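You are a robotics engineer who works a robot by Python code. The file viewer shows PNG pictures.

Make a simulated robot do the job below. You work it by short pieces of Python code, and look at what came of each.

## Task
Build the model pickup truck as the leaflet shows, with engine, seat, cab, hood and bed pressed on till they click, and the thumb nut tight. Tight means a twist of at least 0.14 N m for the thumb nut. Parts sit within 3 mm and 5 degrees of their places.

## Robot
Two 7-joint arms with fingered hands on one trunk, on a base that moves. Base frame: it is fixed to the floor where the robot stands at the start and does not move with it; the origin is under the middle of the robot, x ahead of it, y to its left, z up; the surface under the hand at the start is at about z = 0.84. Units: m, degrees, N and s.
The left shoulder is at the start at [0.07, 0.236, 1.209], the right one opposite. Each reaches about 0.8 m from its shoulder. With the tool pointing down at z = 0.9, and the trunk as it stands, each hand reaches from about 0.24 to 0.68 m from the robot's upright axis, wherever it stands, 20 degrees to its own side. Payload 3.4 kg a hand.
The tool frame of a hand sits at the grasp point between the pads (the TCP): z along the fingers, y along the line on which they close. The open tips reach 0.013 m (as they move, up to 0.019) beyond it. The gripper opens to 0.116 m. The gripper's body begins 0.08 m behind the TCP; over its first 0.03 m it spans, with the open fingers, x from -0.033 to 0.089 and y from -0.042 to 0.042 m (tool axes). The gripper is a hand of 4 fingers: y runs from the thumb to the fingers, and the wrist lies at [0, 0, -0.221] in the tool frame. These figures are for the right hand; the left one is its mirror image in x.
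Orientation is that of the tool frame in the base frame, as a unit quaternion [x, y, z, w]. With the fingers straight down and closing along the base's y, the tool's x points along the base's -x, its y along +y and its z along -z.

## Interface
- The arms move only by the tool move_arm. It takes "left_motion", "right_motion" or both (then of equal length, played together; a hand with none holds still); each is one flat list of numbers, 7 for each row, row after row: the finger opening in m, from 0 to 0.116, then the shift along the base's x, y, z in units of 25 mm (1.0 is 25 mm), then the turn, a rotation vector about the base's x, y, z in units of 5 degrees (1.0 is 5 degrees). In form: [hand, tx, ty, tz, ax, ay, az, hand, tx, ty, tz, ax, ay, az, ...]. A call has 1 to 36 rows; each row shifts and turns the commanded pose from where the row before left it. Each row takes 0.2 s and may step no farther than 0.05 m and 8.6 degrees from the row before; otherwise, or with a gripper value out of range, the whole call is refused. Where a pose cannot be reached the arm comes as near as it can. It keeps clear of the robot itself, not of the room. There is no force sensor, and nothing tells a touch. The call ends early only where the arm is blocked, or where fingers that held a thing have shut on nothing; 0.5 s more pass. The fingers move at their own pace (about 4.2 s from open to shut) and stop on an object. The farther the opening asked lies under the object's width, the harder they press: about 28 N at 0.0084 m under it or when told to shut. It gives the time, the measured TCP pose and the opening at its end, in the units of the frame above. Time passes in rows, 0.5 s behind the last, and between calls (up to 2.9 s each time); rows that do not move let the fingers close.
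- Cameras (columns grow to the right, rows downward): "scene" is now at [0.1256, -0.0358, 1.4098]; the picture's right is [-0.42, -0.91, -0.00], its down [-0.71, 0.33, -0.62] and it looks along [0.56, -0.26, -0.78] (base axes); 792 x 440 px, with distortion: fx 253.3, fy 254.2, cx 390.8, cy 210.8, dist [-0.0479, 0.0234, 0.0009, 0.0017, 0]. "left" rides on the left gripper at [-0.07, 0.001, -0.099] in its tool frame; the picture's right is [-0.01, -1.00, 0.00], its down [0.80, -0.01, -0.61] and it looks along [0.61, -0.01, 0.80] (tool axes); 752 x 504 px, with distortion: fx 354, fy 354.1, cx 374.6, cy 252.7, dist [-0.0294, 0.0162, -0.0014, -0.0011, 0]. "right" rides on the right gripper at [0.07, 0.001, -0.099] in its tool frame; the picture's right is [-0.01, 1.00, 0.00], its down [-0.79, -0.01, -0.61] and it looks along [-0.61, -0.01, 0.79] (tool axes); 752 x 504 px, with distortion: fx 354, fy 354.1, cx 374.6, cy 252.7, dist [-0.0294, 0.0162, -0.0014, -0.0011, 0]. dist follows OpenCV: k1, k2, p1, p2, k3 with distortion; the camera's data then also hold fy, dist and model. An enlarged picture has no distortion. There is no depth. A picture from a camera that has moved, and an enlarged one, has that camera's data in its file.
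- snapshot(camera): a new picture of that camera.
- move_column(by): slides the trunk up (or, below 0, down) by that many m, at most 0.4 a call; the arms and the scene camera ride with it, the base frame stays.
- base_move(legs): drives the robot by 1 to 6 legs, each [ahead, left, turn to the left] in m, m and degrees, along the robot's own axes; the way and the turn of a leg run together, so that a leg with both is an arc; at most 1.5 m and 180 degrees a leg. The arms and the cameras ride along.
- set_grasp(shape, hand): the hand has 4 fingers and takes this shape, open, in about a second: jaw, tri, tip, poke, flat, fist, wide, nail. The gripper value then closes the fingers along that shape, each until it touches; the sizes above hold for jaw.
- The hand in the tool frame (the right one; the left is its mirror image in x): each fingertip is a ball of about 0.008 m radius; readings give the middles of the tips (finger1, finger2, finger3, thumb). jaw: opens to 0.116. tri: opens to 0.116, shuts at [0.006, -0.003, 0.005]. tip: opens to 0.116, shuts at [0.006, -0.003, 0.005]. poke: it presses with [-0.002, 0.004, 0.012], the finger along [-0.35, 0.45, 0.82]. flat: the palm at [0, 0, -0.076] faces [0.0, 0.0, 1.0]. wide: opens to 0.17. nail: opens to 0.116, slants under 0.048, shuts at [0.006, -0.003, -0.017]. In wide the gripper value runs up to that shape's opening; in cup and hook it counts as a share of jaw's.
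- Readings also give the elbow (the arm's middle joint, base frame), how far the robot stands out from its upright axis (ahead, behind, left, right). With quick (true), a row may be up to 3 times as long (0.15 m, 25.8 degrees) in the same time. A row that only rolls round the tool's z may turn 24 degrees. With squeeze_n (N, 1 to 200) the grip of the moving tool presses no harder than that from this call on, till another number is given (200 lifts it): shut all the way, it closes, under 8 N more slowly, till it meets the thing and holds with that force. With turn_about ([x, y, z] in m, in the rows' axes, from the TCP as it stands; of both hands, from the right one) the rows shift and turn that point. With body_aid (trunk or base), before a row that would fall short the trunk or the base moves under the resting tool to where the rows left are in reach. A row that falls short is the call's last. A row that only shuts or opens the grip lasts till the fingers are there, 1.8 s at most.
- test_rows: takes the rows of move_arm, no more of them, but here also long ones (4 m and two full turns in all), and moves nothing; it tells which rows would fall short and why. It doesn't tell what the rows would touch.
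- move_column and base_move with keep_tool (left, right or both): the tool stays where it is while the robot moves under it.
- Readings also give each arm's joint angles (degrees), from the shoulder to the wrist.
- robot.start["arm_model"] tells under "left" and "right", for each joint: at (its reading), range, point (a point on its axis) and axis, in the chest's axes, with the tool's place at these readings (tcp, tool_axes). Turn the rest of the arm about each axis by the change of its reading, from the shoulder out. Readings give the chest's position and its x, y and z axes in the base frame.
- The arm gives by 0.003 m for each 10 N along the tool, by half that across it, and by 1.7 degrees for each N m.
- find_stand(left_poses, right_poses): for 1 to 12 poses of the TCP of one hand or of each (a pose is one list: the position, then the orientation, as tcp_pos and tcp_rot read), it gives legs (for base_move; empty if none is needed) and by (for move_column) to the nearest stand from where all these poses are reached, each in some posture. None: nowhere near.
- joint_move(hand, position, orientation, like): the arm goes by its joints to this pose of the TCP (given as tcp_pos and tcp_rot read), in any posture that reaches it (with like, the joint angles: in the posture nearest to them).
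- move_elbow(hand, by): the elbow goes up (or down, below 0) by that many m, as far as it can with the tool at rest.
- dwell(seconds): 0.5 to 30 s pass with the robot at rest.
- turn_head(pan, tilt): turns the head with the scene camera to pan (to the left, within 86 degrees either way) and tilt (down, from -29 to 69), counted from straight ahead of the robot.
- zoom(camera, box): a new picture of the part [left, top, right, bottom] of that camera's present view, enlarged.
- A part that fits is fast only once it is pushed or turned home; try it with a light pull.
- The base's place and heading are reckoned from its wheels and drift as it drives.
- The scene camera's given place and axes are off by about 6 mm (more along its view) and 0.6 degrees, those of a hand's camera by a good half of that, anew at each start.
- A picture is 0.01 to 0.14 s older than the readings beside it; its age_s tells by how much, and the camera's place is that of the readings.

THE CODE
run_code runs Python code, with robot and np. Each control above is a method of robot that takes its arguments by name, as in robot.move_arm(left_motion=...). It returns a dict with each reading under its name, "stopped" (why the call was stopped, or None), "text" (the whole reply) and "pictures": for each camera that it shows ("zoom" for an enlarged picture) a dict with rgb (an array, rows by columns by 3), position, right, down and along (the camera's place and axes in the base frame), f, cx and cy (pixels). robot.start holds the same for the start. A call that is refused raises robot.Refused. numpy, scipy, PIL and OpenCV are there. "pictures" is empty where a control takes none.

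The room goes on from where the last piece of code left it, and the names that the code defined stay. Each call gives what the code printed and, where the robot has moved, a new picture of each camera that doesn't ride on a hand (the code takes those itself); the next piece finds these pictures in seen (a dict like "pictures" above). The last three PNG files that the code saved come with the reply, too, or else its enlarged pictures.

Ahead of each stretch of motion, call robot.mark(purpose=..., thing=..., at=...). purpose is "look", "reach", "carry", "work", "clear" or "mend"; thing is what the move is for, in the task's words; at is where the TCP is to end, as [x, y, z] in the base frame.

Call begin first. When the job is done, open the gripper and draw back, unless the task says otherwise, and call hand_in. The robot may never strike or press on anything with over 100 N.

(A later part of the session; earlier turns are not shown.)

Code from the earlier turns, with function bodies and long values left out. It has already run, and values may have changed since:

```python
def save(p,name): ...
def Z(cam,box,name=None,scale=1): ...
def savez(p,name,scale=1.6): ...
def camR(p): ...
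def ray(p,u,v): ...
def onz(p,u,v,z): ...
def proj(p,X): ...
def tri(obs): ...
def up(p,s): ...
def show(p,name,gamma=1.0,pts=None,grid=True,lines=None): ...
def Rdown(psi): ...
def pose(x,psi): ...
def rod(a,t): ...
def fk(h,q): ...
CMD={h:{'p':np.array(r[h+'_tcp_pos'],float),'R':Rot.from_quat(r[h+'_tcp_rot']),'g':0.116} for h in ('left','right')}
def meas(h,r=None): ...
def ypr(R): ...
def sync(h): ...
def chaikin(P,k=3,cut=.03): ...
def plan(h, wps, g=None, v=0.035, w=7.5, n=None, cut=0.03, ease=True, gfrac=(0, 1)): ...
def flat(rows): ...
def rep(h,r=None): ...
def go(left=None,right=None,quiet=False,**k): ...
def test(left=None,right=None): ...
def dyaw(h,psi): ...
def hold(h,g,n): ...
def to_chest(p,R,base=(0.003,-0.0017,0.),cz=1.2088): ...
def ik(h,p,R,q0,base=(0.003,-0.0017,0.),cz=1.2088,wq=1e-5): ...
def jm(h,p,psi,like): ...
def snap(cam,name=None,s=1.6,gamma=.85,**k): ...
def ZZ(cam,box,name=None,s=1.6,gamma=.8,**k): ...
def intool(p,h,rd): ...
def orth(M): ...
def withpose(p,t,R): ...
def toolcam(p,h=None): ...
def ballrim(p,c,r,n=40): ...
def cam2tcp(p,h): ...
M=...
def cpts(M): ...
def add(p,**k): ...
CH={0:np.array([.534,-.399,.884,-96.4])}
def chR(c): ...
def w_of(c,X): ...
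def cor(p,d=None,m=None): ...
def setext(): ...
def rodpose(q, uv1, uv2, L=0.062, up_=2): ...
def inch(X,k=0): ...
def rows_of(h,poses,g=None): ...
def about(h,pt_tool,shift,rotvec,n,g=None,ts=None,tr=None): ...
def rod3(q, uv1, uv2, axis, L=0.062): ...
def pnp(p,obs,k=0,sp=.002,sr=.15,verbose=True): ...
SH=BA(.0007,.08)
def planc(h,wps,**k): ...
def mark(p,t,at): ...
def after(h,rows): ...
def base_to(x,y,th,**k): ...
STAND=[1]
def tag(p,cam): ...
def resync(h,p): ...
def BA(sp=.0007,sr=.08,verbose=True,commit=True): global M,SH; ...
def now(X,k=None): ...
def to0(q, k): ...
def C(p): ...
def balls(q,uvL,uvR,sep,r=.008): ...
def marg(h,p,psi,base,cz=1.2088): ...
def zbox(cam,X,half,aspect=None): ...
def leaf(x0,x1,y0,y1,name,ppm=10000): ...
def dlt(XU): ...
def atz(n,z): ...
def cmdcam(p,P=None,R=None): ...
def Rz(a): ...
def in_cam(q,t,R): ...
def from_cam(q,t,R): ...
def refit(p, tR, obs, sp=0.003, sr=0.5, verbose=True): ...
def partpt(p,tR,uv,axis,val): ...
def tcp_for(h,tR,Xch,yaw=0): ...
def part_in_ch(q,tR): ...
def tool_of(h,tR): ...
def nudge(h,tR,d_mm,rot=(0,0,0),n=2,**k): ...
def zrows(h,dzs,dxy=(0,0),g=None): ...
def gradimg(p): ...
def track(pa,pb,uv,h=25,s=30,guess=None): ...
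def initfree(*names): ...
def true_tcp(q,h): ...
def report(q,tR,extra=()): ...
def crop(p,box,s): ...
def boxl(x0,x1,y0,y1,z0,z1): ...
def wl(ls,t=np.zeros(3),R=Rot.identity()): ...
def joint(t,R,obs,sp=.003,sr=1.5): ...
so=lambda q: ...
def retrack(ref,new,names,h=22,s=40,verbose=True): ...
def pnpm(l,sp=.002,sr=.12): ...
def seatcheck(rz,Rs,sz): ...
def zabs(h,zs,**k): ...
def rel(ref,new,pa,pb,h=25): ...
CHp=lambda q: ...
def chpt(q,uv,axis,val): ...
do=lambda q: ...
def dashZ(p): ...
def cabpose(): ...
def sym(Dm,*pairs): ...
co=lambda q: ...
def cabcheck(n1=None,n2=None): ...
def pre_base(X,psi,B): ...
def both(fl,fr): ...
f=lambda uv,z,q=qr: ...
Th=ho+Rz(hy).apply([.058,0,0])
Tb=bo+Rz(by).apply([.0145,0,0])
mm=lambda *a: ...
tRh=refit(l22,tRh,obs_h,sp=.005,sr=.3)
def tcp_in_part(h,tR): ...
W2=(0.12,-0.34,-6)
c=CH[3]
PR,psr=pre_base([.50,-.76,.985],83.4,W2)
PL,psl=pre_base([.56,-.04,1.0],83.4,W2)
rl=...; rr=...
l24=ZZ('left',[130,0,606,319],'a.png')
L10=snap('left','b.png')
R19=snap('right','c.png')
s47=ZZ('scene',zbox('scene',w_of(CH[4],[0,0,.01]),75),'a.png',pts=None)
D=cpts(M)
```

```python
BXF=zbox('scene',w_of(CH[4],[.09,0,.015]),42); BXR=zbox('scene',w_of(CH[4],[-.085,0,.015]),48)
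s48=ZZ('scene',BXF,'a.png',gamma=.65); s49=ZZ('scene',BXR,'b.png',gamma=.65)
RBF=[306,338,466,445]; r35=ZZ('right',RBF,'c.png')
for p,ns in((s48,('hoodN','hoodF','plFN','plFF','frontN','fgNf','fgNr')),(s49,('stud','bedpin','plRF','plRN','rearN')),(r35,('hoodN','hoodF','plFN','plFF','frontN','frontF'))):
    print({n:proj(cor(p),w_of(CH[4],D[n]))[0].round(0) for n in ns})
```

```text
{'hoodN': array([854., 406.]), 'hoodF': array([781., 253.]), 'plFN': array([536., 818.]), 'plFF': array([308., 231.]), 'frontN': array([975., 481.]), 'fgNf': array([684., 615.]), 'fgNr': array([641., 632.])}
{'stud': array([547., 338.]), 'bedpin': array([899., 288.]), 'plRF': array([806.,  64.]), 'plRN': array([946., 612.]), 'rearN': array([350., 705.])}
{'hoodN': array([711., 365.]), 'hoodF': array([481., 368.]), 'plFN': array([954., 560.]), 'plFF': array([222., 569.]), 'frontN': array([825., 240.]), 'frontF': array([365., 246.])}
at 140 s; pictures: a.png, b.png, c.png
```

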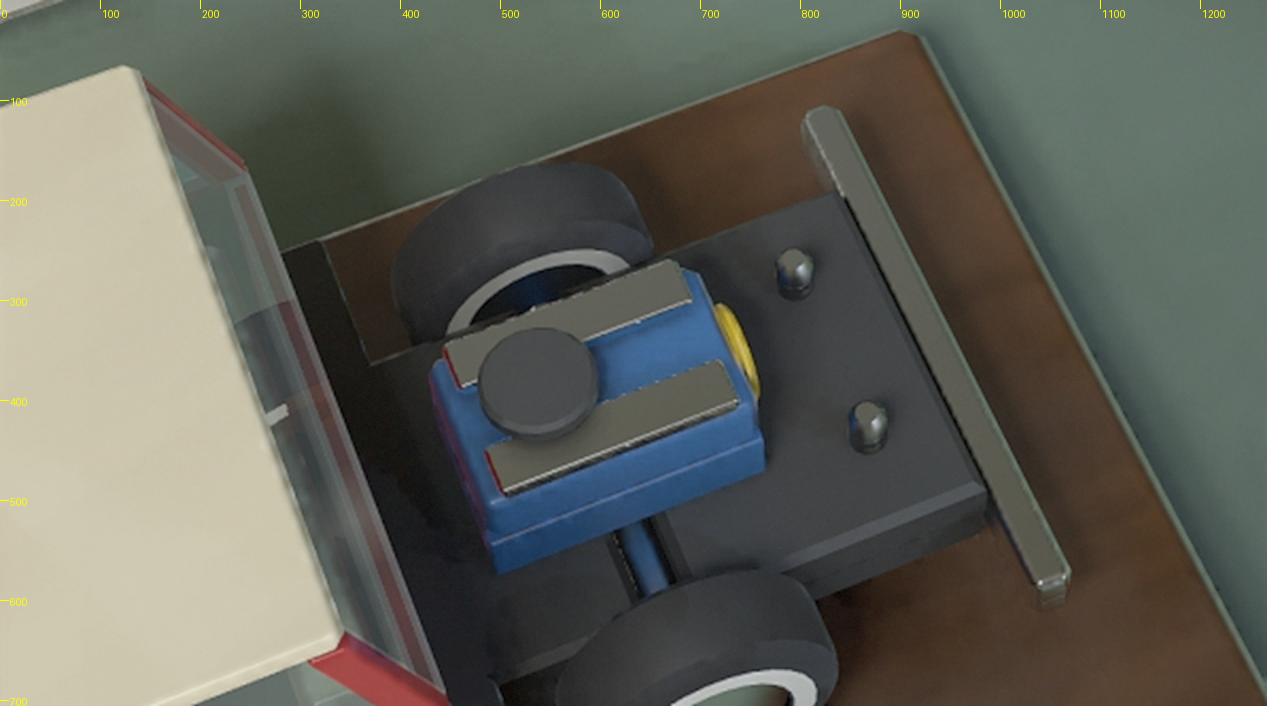

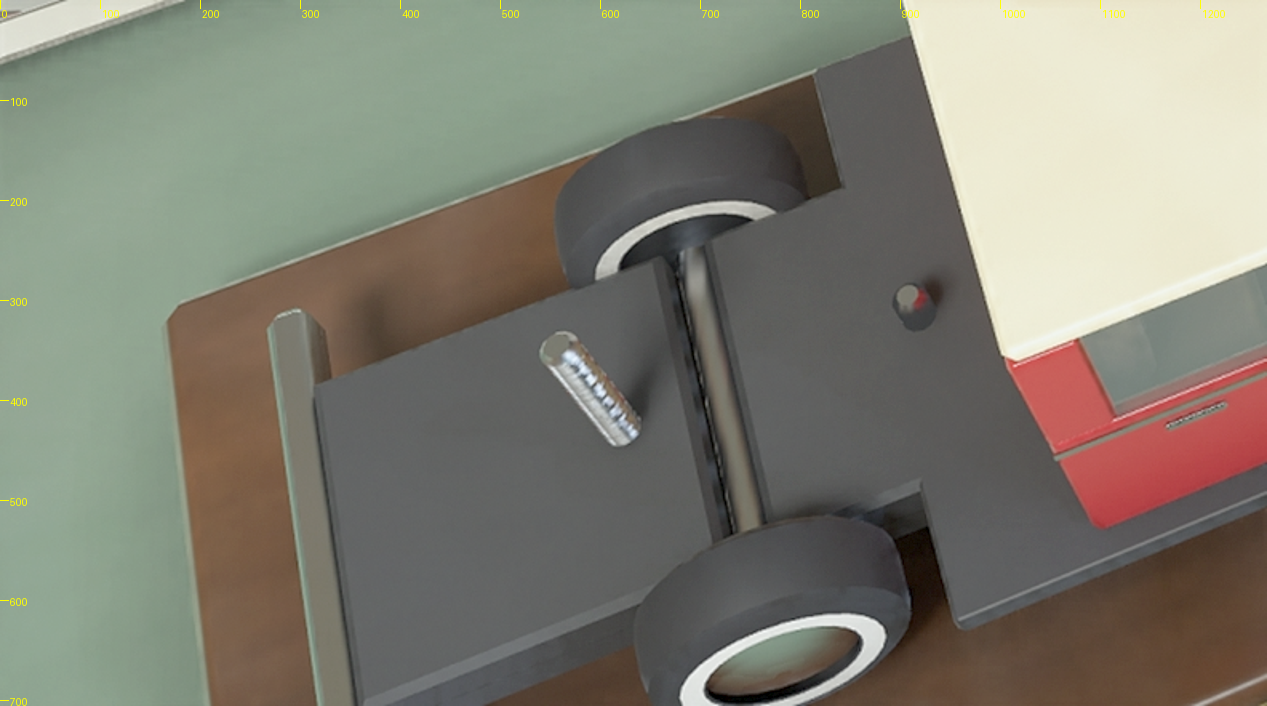

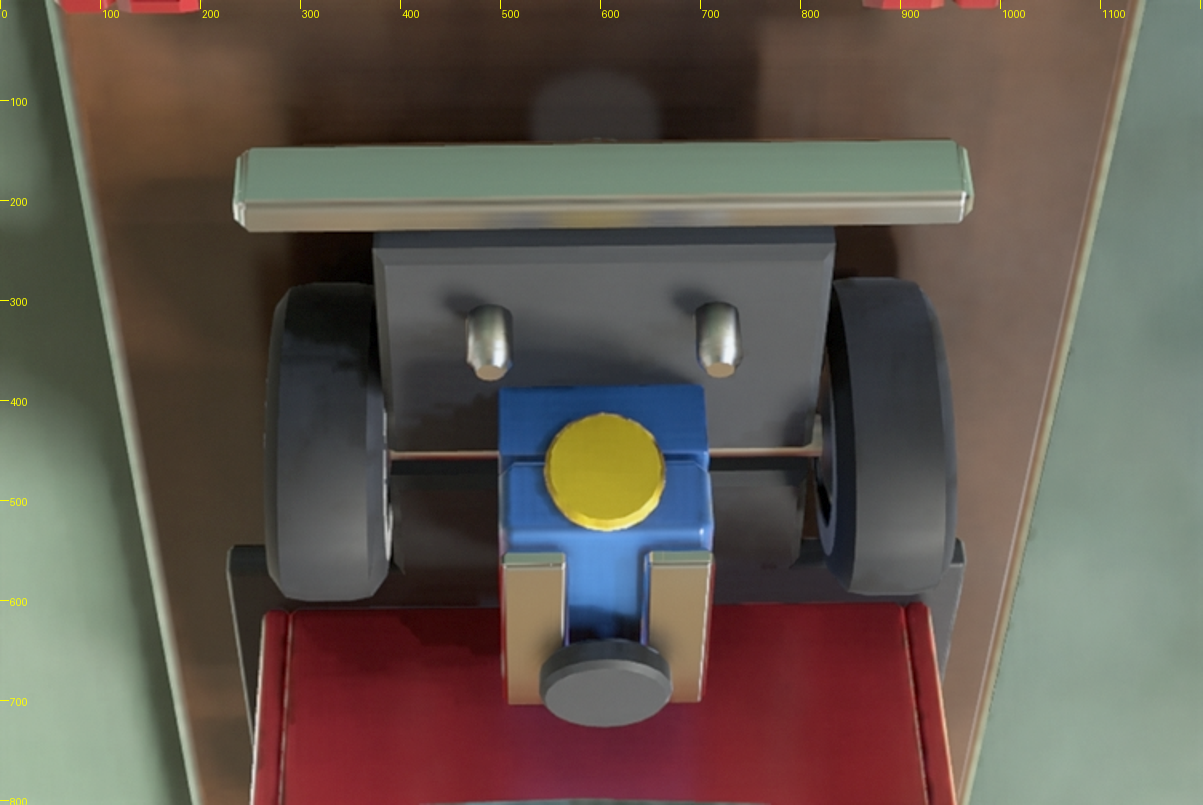

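```python
add(s48,hoodN=(868,412),hoodF=(794,260),plFF=(320,240),frontN=(988,490)); add(s49,stud=(557,347),bedpin=(908,297),plRF=(815,72),plRN=(956,621))
add(r35,hoodN=(720,370),hoodF=(490,372),plFN=(965,564),plFF=(229,573),frontN=(835,244),frontF=(373,250))
BA(verbose=False); print(CH[4],{k:(v[:3]*1e3).round(2) for k,v in SH.items() if k[1]>=139})
obs_h=[(mm(0,-28,0),(391,96)),(mm(0,28,0),(821,100)),(mm(3,0,35),(603.5,176)),(mm(82.5,0,35.5),(603,749)),(mm(8.5,-52,2),(218,170)),(mm(8.5,52,2),(992,179)),(mm(1.8,-30,33.3),(310,159)),(mm(1.8,30,33.3),(897,166)),(mm(83.2,-30,33.3),(413,738)),(mm(83.2,30,33.3),(793,741))]
tRh=refit(l24,tRh,obs_h,sp=.003,sr=.2); tcp_in_part('left',tRh)
P,R=tcp_for('left',tRh,[.0451,0,0]); print(P,ypr(R))
cabtop=w_of(CH[4],[0,0,.07]); print(cabtop)
X1=w_of(CH[4],[.108,0,0]); X1[2]=1.02
X0=w_of(CH[4],[-.16,0,0]); X0[2]=1.02
Ph=P+chR(CH[4]).apply([.001,0,.031])
rl=planc('left',[(X0,0),(X1,0),(Ph,0),Rdown(ypr(R)[0])],v=.035,cut=.015); test(rl); print(len(rl))
pp=CMD['left']['p']+np.cumsum(rl[:,1:4],0)*.025; print((inch(pp,4)*1e3).round(0))
```

```text
cost 232.5 rms px 0.96 n 357 table 0.8390162110748137
[  0.5349  -0.4045   0.8869 -96.5215] {('right', 140.0): array([-0.28, -0.04, -0.72]), ('scene', 140.0): array([ 0.28,  0.05, -0.26])}
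part moved [-0.02 -0.68  0.11] [ 0.08  0.04 -0.  ] res [ 0.3  0.6 -0.   1.7  0.4  1.7  0.1 -2.6 -0.1  0.4 -0.2  0.  -1.7 -1.1  1.4 -1.4 -0.1  0.6  0.  -0.1]
left TCP in part [57.21 -0.32 37.54] [179.89  -0.09   0.  ]
[ 0.523  -0.5061  0.9245] [83.3669  0.007  -0.0921]
[ 0.5349 -0.4045  0.9569]
every row is in reach
left fingertips at the last pose, as now bent (base frame): [[0.49, -0.484, 0.953], [0.486, -0.522, 0.952], [0.555, -0.53, 0.952], [0.56, -0.492, 0.953]]
17
[[-352.  -14.  114.]
 [-327.  -13.  117.]
 [-292.  -10.  120.]
 [-258.   -7.  123.]
 [-223.   -5.  127.]
 [-189.   -2.  130.]
 [-154.   -0.  133.]
 [-120.   -0.  133.]
 [ -85.   -0.  133.]
 [ -50.    0.  133.]
 [ -15.   -0.  133.]
 [  19.    0.  133.]
 [  54.    0.  133.]
 [  89.   -0.  131.]
 [ 105.   -0.  105.]
 [ 104.   -0.   80.]
 [ 103.   -0.   69.]]
at 140 s; pictures: scene
```

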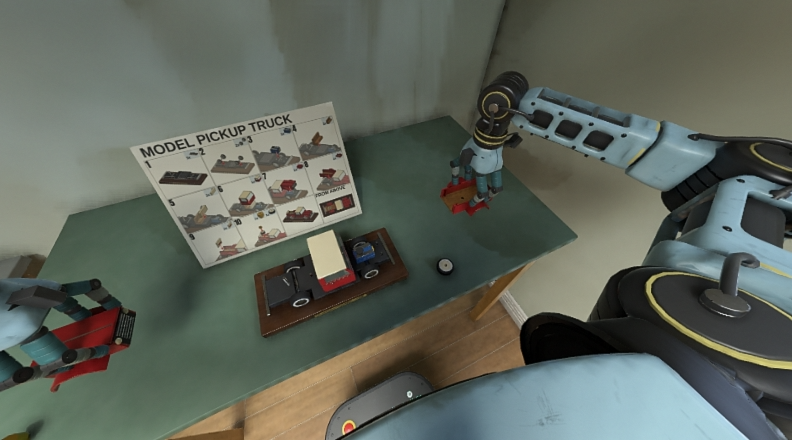

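```python
mark('carry','hood',P)
go(left=rl)
l25=ZZ('left',[130,0,606,319],'a.png'); s50=ZZ('scene',BXF,'b.png',gamma=.65); r36=ZZ('right',[296,338,476,459],'c.png')
```

```text
left t 144.7 pos [ 0.5228 -0.5074  0.956 ] err mm [-0.1 -0.3  0.5] ypr [83.51  0.01 -0.16] cmd [83.37  0.   -0.  ] w 0.0545 q [81.2, -6.5, -85.8, 75.1, -99.9, 92.5, 80.4]
at 145 s; pictures: scene, a.png, b.png, c.png
```

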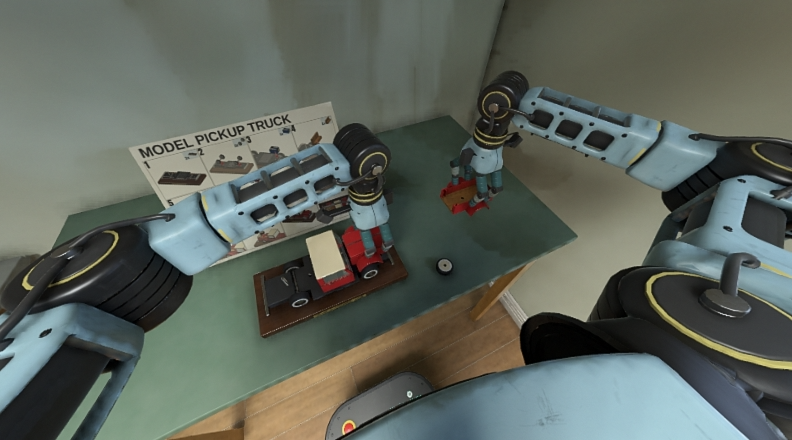

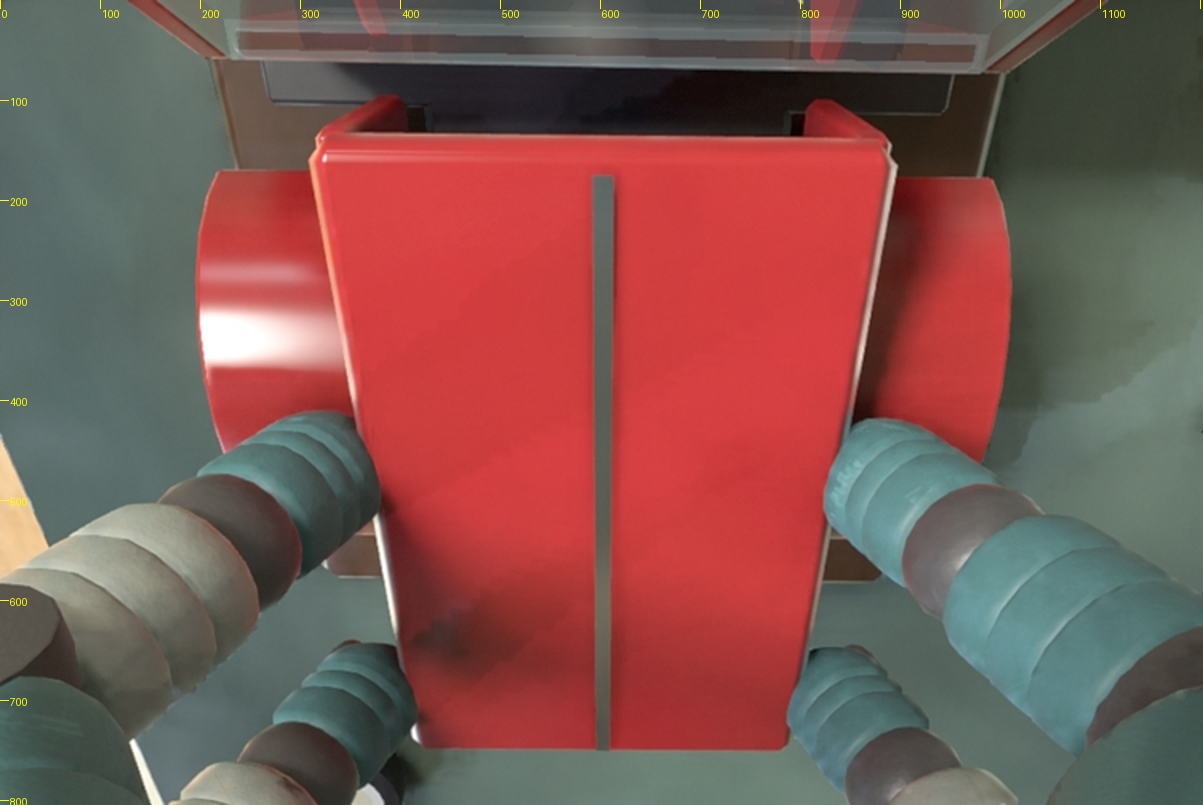

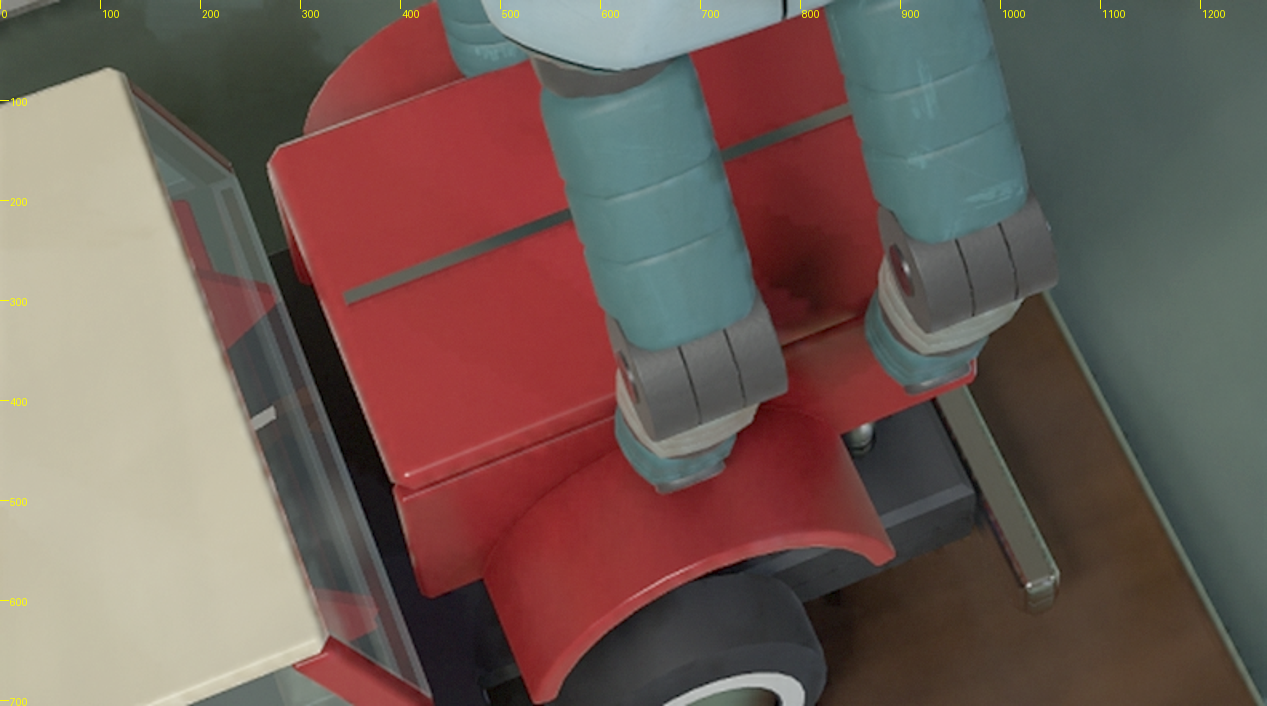

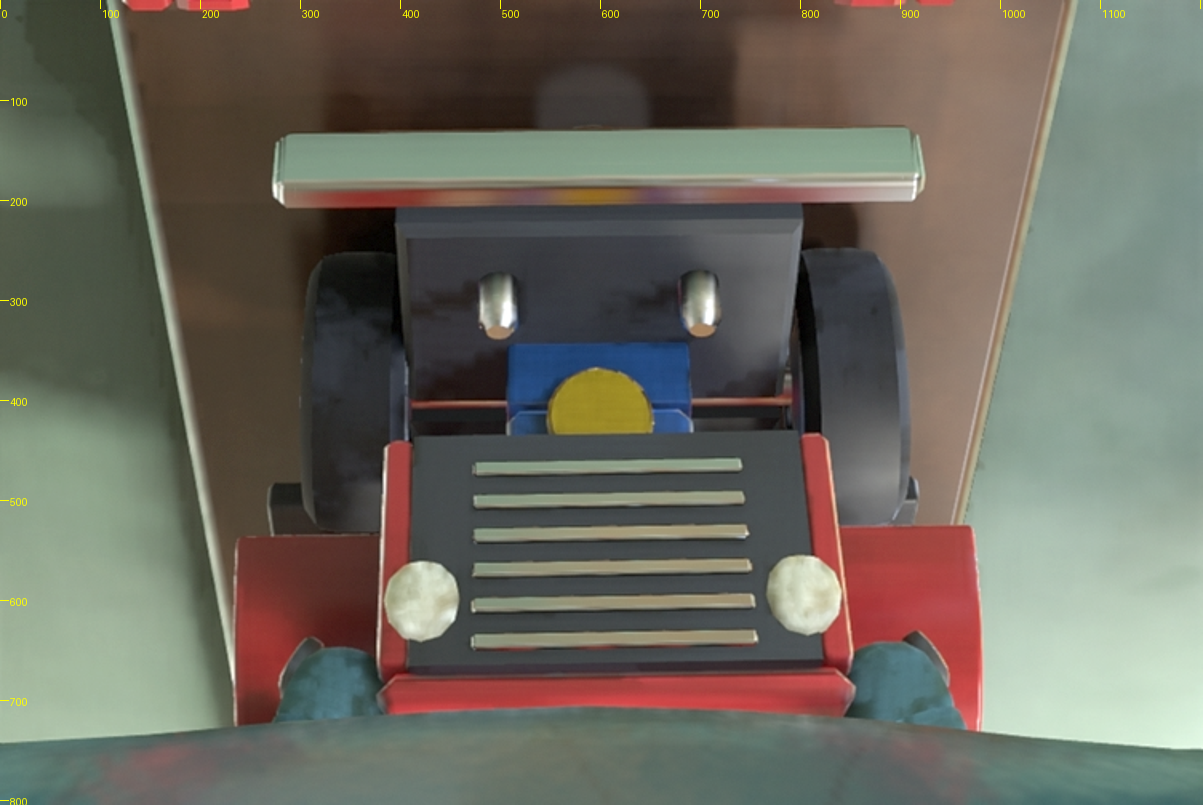

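```python
q48=C(s48)
def chq(q,uv,z): return tuple(chpt(q,uv,2,z/1e3)/1e3)
SF={}  # trackable static features for the scene front box
for uv,z in (((1050,585),-3),((130,68),70),((338,640),70),((988,490),-1.5)):
    SF[chq(q48,uv,z)]=uv
def scam(p,ref,F,h=20,s=30):
    o={}
    for X,uv in F.items():
        u,sc=track(ref,p,uv,h,s); print((u-uv).round(1),round(sc,2),end=';')
        if sc>.6:o[X]=u
    return pnpm([(p,o)])[0]
qs=scam(s50,s48,SF)
qr=pnpm([(r36,dict(hoodN=(702,330),hoodF=(499,332),frontN=(803,218),frontF=(396,223),plFN=(918,499),plFF=(268,507)))])[0]
ql=pnpm([(l25,dict(plFN=(271,102),plFF=(947,113)))])[0]
t,R=report(ql,tRh)
ob=[(qr,mm(85,28,0),(397,441)),(qr,mm(85,-28,0),(813,434)),(qr,mm(61.5,52,2),(236,538)),(qr,mm(61.5,-52,2),(974,526)),
    (qs,mm(3,0,35.3),(346,298)),(qs,mm(.3,-29.7,.3),(425,596)),(qs,mm(84.7,-29.7,.3),(973,380))]
t1,R1=joint(t,R,ob)
t1,R1=joint(t,R,ob+[(ql,X,uv) for X,uv in obs_h]); print('pins at',(t1+R1.apply(mm(73.3,0,0)))*1e3)
```

```text
[-11.4   2.1] 0.91;[-14.8   2.3] 0.96;[-15.5   4. ] 0.94;[-10.1   1.9] 0.89;
pnp [ 0.7  -0.02 -0.6 ] [ 0.01 -0.02  0.01] res [ 0.5 -0.1  0.2  0.   0.   0.1 -0.8 -0. ]

pnp [ 0.17  0.83 -1.73] [0.11 0.04 0.02] res [-0.  -1.1 -0.4 -0.9 -0.1  0.4 -0.  -0.2 -0.6  1.4  1.2  0.6]

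pnp [ 0.38 -1.57  0.16] [-0.02  0.    0.05] res [ 0.   0.4  0.  -0.3]
part [47.03 -0.36 30.68] yaw,pitch,roll [ 0.16  0.04 -0.05]
joint [47.37  0.91 30.39] ypr [-0.48 -0.95  0.41] sd [0.16 0.24 0.31] [0.2  0.28 0.15] res [ 2.8 -1.5 -0.7 -0.2 -1.4  1.5 -4.4  3.   0.6  0.9  3.1  0.4 -0.5  2.2]
joint [46.93 -0.2  31.22] ypr [ 0.24 -0.04  0.1 ] sd [0.05 0.05 0.11] [0.05 0.1  0.08] res [ 3.4 -3.2 -0.8 -2.4  1.8  2.2 -1.7  3.2  2.7  2.7  4.4  3.9 -0.7  3.6  0.6  0.5  2.2  1.1  1.   1.   1.2 -0.3 -0.1  0.7  3.1 -0.4 -2.5 -1.5  4.  -2.4  0.3
  2.7  2.   2.3]
pins at [120.2248   0.1038  31.2675]
at 145 s; pictures: none, as the robot has not moved
```

```python
go(left=nudge('left',tRh,(-1.6,-.1,-20.5),(0,0,-.1),n=4,ts=.7))
l26=ZZ('left',[130,0,606,319],'a.png'); s51=ZZ('scene',BXF,'b.png',gamma=.65); r37=ZZ('right',[296,338,476,459],'c.png')
```

```text
left t 145.9 pos [ 0.5232 -0.5062  0.9395] err mm [ 0.3 -0.7  4.5] ypr [83.35 -0.25  0.07] cmd [83.27  0.   -0.  ] w 0.0545 q [79.7, -6.3, -87.4, 74.9, -101.2, 90.7, 80.2]
at 146 s; pictures: scene, a.png, b.png, c.png
```

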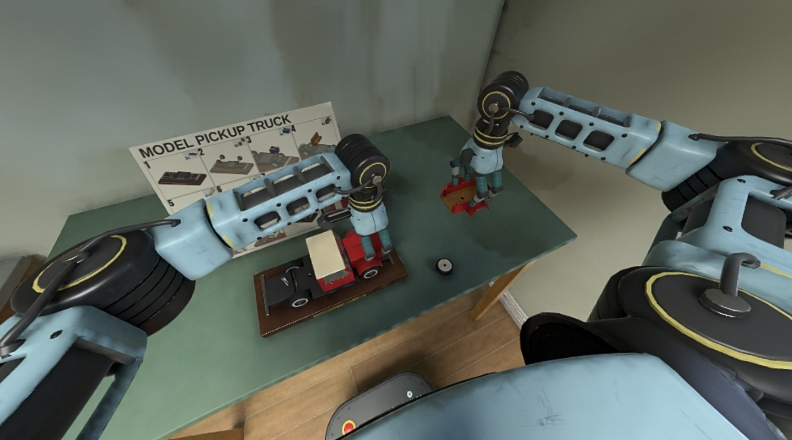

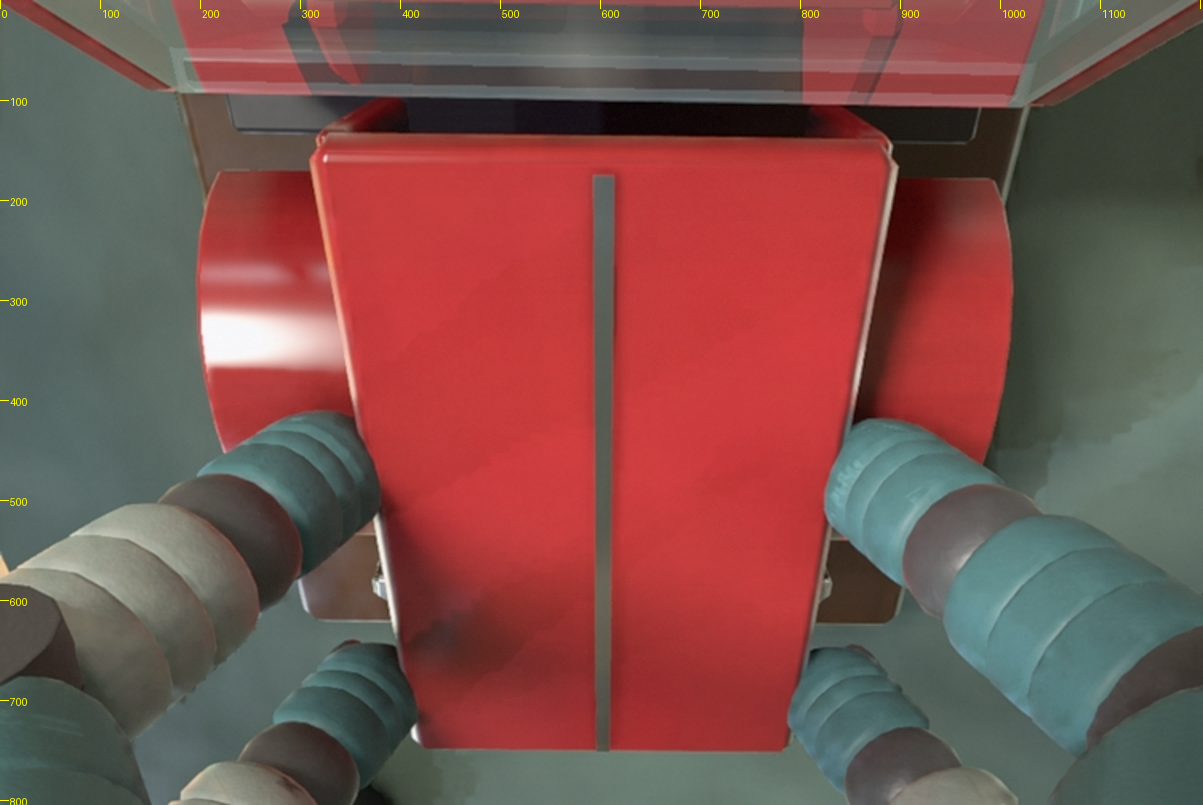

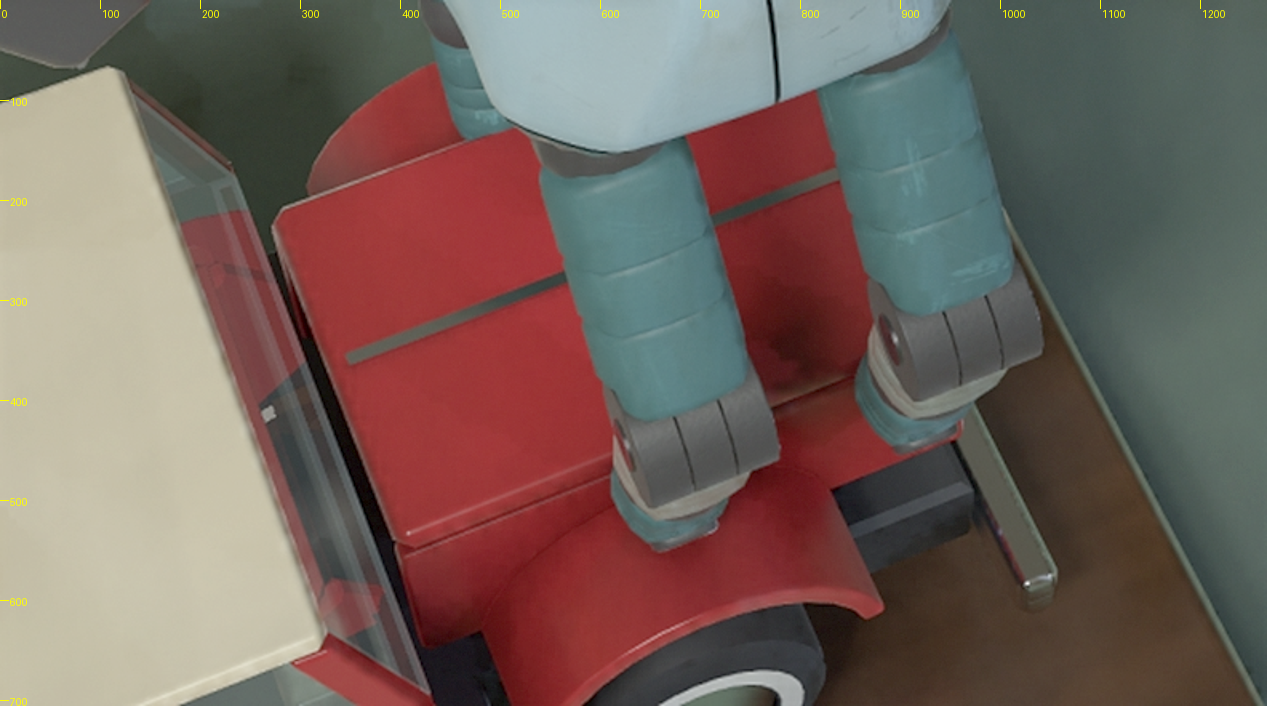

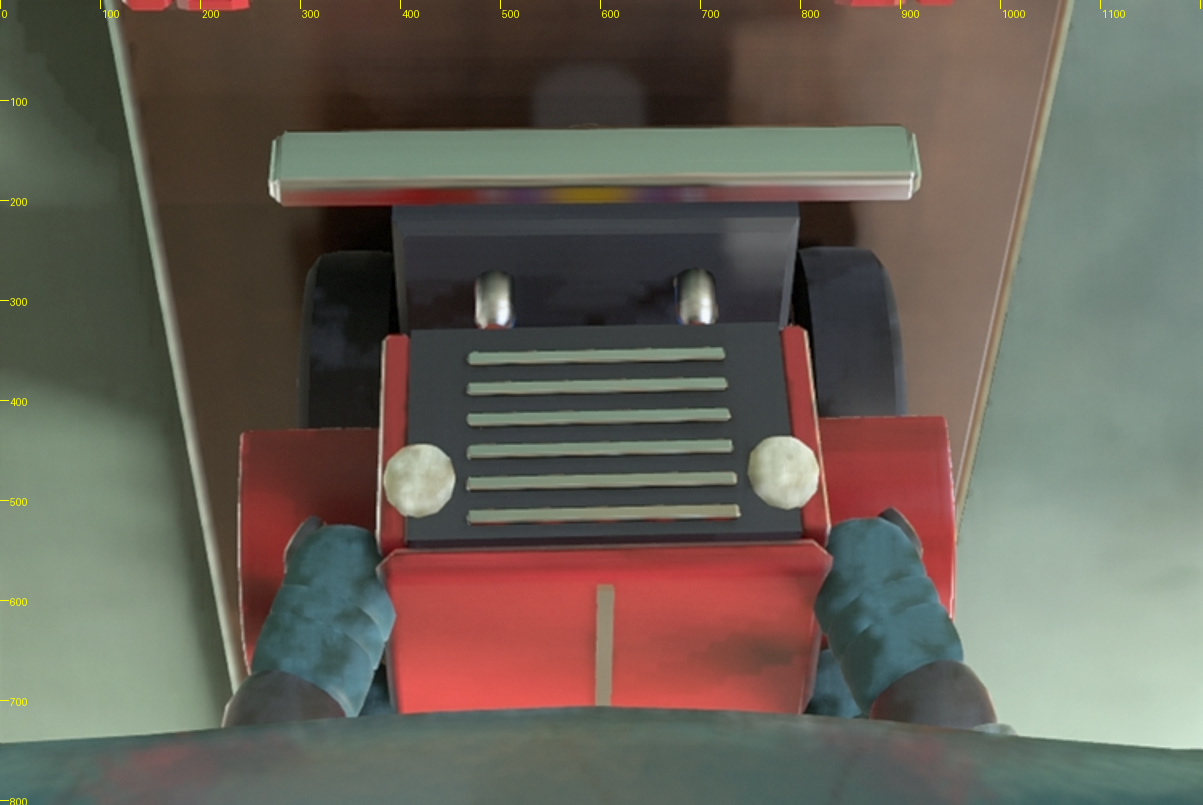

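```python
qs=scam(s51,s48,SF)
RF={}
for n,uv in dict(frontN=(803,218),frontF=(396,223)).items(): RF[n]=uv
q36=qr
for uv in ((280,192),(918,186)): RF[chq(q36,uv,-3)]=uv
for uv in ((498,285),(700,283)): RF[chq(q36,uv,1)]=uv
qr=scam(r37,r36,RF)
ql=pnpm([(l26,dict(plFN=(236,131),plFF=(974,142)))])[0]
t,R=report(ql,tRh)
ob=[(qr,mm(85,28.2,0),(396,336)),(qr,mm(85,-28.2,0),(793,326)),(qr,mm(61.5,52,2),(241,433)),(qr,mm(61.5,-52,2),(946,416)),(qr,mm(82,0,35.3),(605,586)),
    (qs,mm(3,0,35.3),(348,359)),(qs,mm(.3,-29.7,.3),(425,647)),(qs,mm(84.7,-29.7,.3),(961,438))]
t1,R1=joint(t,R,ob)
t1,R1=joint(t,R,ob+[(ql,X,uv) for X,uv in obs_h]); print('pins at',(t1+R1.apply(mm(73.3,0,0)))*1e3,'wall at axle',(t1+R1.apply(mm(35,30,0)))*1e3)
q35=C(r35)
for uv in ((392,500),(390,560),(386,585),(372,600),(280,600),(268,560),(818,490),(835,560),(853,594),(940,592),(957,540)): print(uv,chpt(q35,uv,0,.080))
_=ZZ('right',[325,370,385,410],'a.png',gamma=.55)
```

```text
[-12.8   0.2] 0.86;[-15.1   1.1] 0.95;[-16.6   1.3] 0.94;[-11.7  -0.3] 0.88;
pnp [ 0.72 -0.   -0.55] [ 0.02 -0.02  0.02] res [ 0.3 -0.2  0.1 -0.   0.1  0.  -0.6  0.2]
[-3.8 -1.4] 0.96;[-3.4 -1.6] 0.94;[-3.3 -1.5] 0.96;[-4.  -1.3] 0.97;[-3.8 -1.6] 0.93;[-4.  -1.4] 0.88;
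pnp [ 0.68 -0.18 -0.29] [-0.01 -0.02 -0.  ] res [-0.3  0.3 -0.1 -0.  -0.2  0.  -0.1 -0.2  0.3  0.   0.3 -0.1]

pnp [ 1.91 -0.74  0.3 ] [-0.01 -0.    0.11] res [ 0.   0.8  0.1 -0.7]
part [45.24 -0.02 14.21] yaw,pitch,roll [0.1  0.12 0.2 ]
joint [45.39  1.22 14.2 ] ypr [-0.38 -0.42  0.82] sd [0.13 0.21 0.28] [0.15 0.22 0.13] res [ 0.1 -4.  -0.4 -2.2 -1.   1.4 -2.9  3.4  1.5  3.   1.8  0.2  2.2  1.4 -2.4  1. ]
joint [45.12  0.17 14.74] ypr [0.21 0.13 0.49] sd [0.05 0.05 0.11] [0.05 0.09 0.08] res [ 1.4 -4.6  0.6 -2.9  2.2  1.9  0.3  4.   1.2  1.1  3.5  2.8  4.2  5.2 -1.7  2.   1.1  0.4  2.7  0.8  0.7  1.4  1.3 -0.8  0.7  0.6  3.8 -0.7 -2.5 -1.1  3.8
 -2.2  0.7  2.   2.1  2.1]
pins at [118.4161   0.4487  14.5815] wall at axle [80.0049 30.3042 14.9212]
(392, 500) [80.   29.25  4.02]
(390, 560) [80.   29.29 12.66]
(386, 585) [80.   29.74 16.15]
(372, 600) [80.   31.58 18.21]
(280, 600) [80.   44.11 18.05]
(268, 560) [80.   46.11 12.44]
(818, 490) [ 80.   -30.63   3.33]
(835, 560) [ 80.   -31.96  13.44]
(853, 594) [ 80.   -33.91  18.21]
(940, 592) [ 80.   -45.77  18.09]
(957, 540) [ 80.   -49.12  10.83]
at 146 s; pictures: a.png
```

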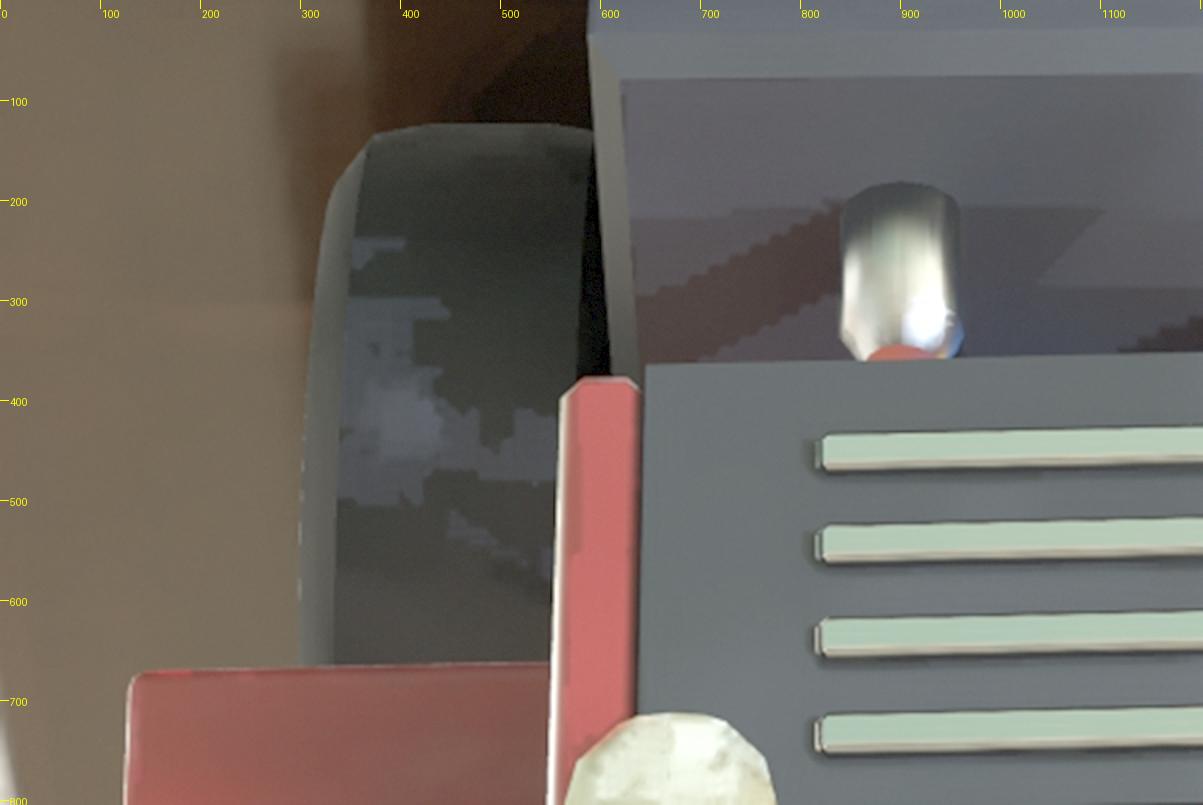

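```python
def path(h,ds,g=None):
    c=CMD[h]['p']; Rc=chR(CH[STAND[0]])
    return rows_of(h,[(c+Rc.apply(np.array(d,float)/1e3),CMD[h]['R']) for d in ds],g)
go(left=path('left',[(0,-.3,3.5),(0,-1.5,4.5),(0,-1.5,2),(0,-1.5,-.7)]))
l27=ZZ('left',[130,0,606,319],'a.png'); s52=ZZ('scene',BXF,'b.png',gamma=.65); r38=ZZ('right',[296,338,476,459],'c.png')
```

```text
left t 147.2 pos [ 0.5224 -0.5056  0.936 ] err mm [ 1.  -0.3  1.7] ypr [83.35  0.09 -0.08] cmd [83.27  0.   -0.  ] w 0.0545 q [79.4, -6.2, -87.5, 75.0, -101.1, 90.5, 80.3]
at 147 s; pictures: scene, a.png, b.png, c.png
```

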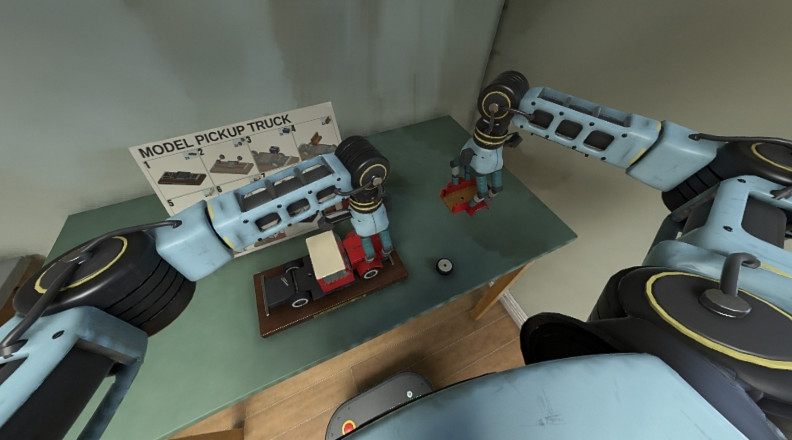

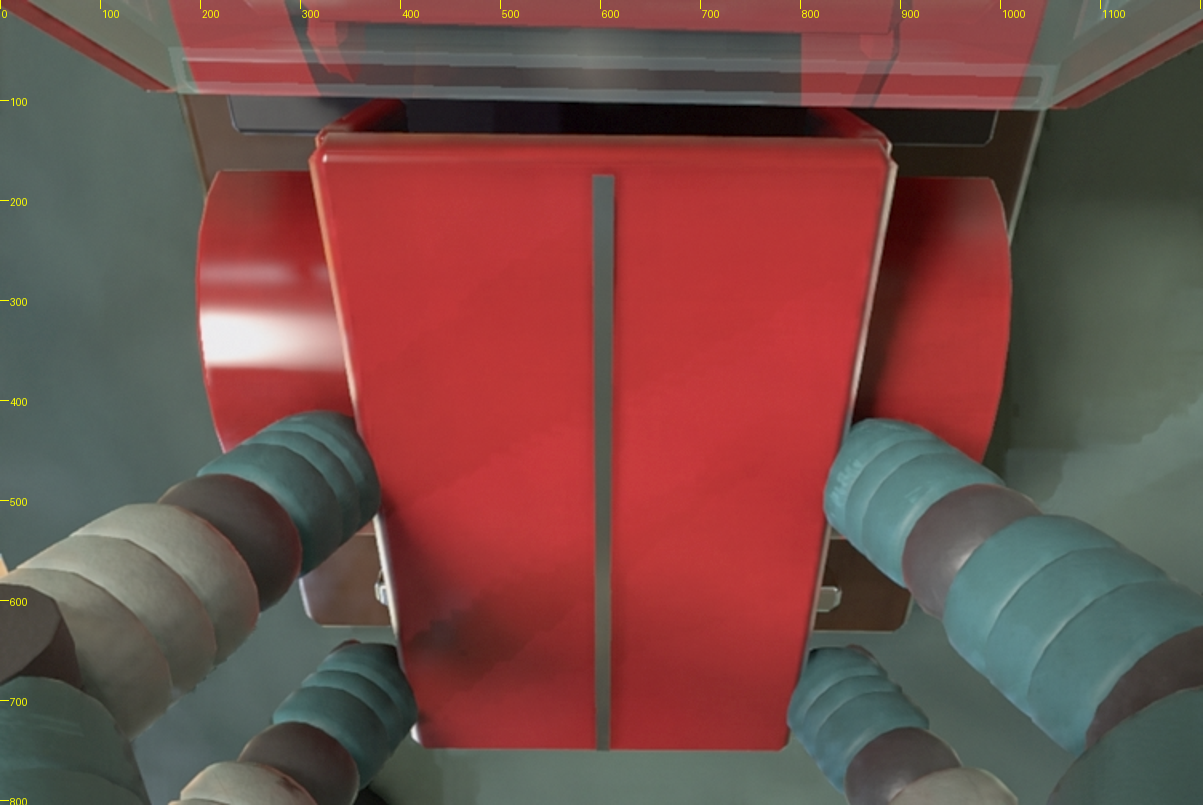

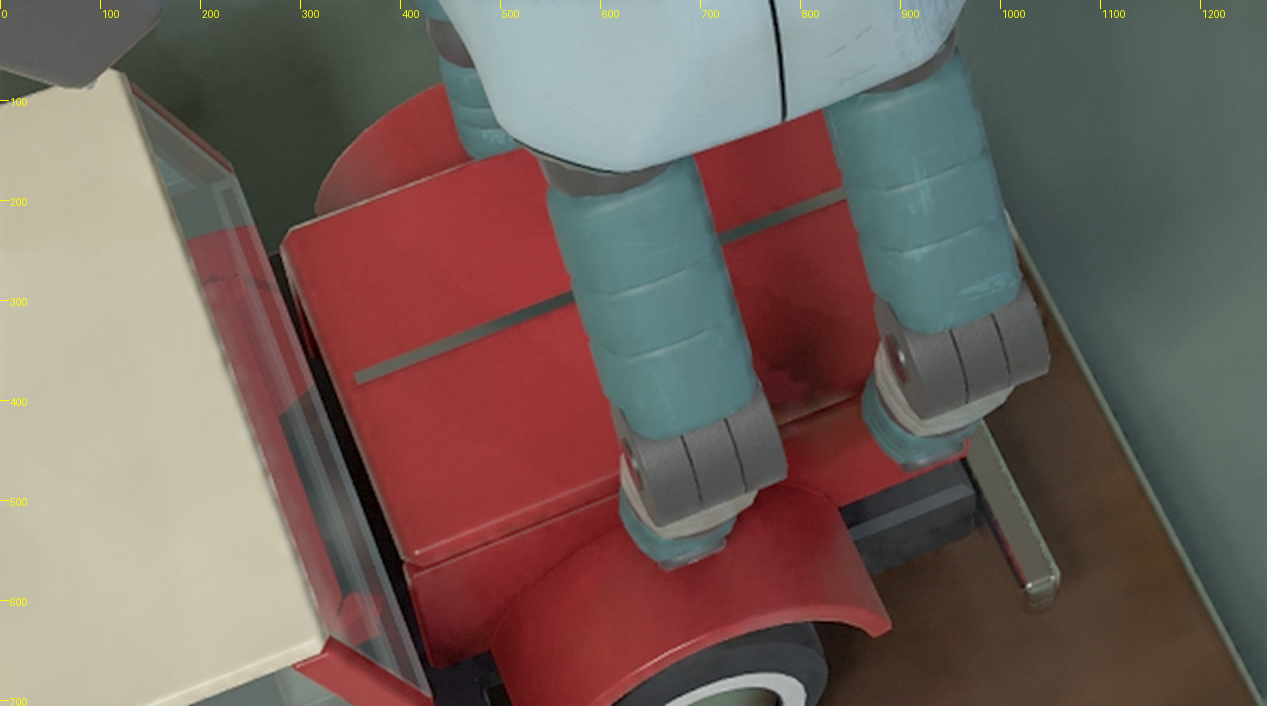

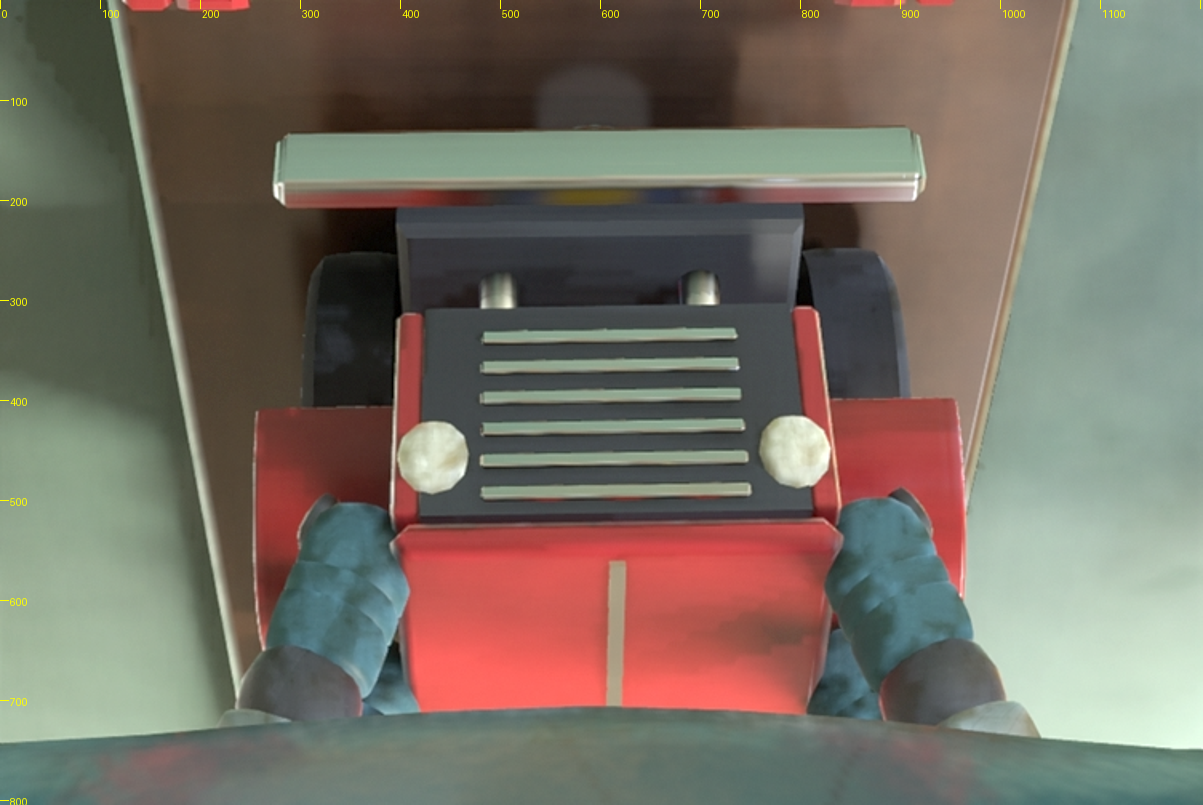

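```python
qs=scam(s52,s48,SF); RF2={k:v for k,v in RF.items() if v[1]<250}
qr=scam(r38,r36,RF2)
ql=pnpm([(l27,dict(plFN=(236,132),plFF=(991,144)))])[0]
t,R=report(ql,tRh)
ob=[(qr,mm(85,28.2,0),(410.5,313)),(qr,mm(85,-28.2,0),(806,307)),(qr,mm(61.5,52,2),(256,411)),(qr,mm(61.5,-52,2),(955,398)),(qr,mm(82,0,35.3),(617,561)),
    (qs,mm(3,0,35.3),(356,379)),(qs,mm(.3,-29.7,.3),(433,666)),(qs,mm(84.7,-29.7,.3),(968,455))]
t1,R1=joint(t,R,ob)
t1,R1=joint(t,R,ob+[(ql,X,uv) for X,uv in obs_h]); print('pins at',(t1+R1.apply(mm(73.3,0,0)))*1e3,'wall at axle',(t1+R1.apply(mm(35,30,0)))*1e3)
```

```text
[-10.9   2.4] 0.89;[-12.8   4.1] 0.81;[-15.2   4. ] 0.95;[-9.8  1.7] 0.87;
pnp [ 0.03 -0.17  0.24] [ 0.05 -0.05  0.03] res [ 0.3 -0.2 -0.3 -0.6  0.7  0.3 -0.8  0.5]
[0.7 0.1] 0.98;[0.8 0.2] 0.97;[0.9 0.3] 0.97;[0.8 0.1] 0.98;
pnp [ 1.22  1.2  -0.55] [ 0.   -0.02 -0.02] res [-0.2  0.2  0.2 -0.1  0.2  0.1 -0.2 -0.2]

pnp [ 1.64 -1.22 -1.19] [-0.01 -0.01  0.02] res [ 0.1  0.1 -0.  -0.1]
part [45.52 -1.12 10.74] yaw,pitch,roll [ 0.18 -0.04 -0.15]
joint [45.58 -0.06 10.78] ypr [-0.36 -0.46  0.36] sd [0.13 0.21 0.28] [0.15 0.23 0.13] res [-0.1 -3.  -1.8 -2.5 -1.2  0.4 -1.7  3.3  1.4  3.7  2.2 -0.2  2.8  1.2 -2.9  2.4]
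joint [45.39 -0.97 11.24] ypr [ 0.21 -0.01  0.03] sd [0.05 0.05 0.11] [0.05 0.09 0.08] res [ 0.4 -3.5 -1.5 -3.2  1.2  0.8  0.7  3.7  0.4  2.   3.8  1.9  5.   4.3 -2.1  2.6  0.6 -0.   2.1  1.   0.8  1.4  0.6 -1.  -0.   0.   2.9 -0.3 -2.6 -1.5  3.6
 -1.8 -0.   1.7  1.3  1.8]
pins at [118.6846  -0.6978  11.2501] wall at axle [80.2723 29.1582 11.2602]
at 147 s; pictures: none, as the robot has not moved
```

```python
z_home=CMD['left']['p'][2]-.0108
go(left=path('left',[(-.2,.6,-1.5),(-.2,.6,-4),(-.2,.6,-6.5),(-.2,.6,-9)]))
l28=ZZ('left',[130,0,606,319],'a.png'); r39=ZZ('right',[296,338,476,459],'c.png')
```

```text
left t 148.3 pos [ 0.5231 -0.5045  0.928 ] err mm [1.1 0.7 2.7] ypr [83.35  0.09 -0.08] cmd [83.27  0.   -0.  ] w 0.0545 q [78.7, -6.1, -88.2, 74.8, -101.7, 89.7, 80.1]
at 148 s; pictures: scene, a.png, c.png
```

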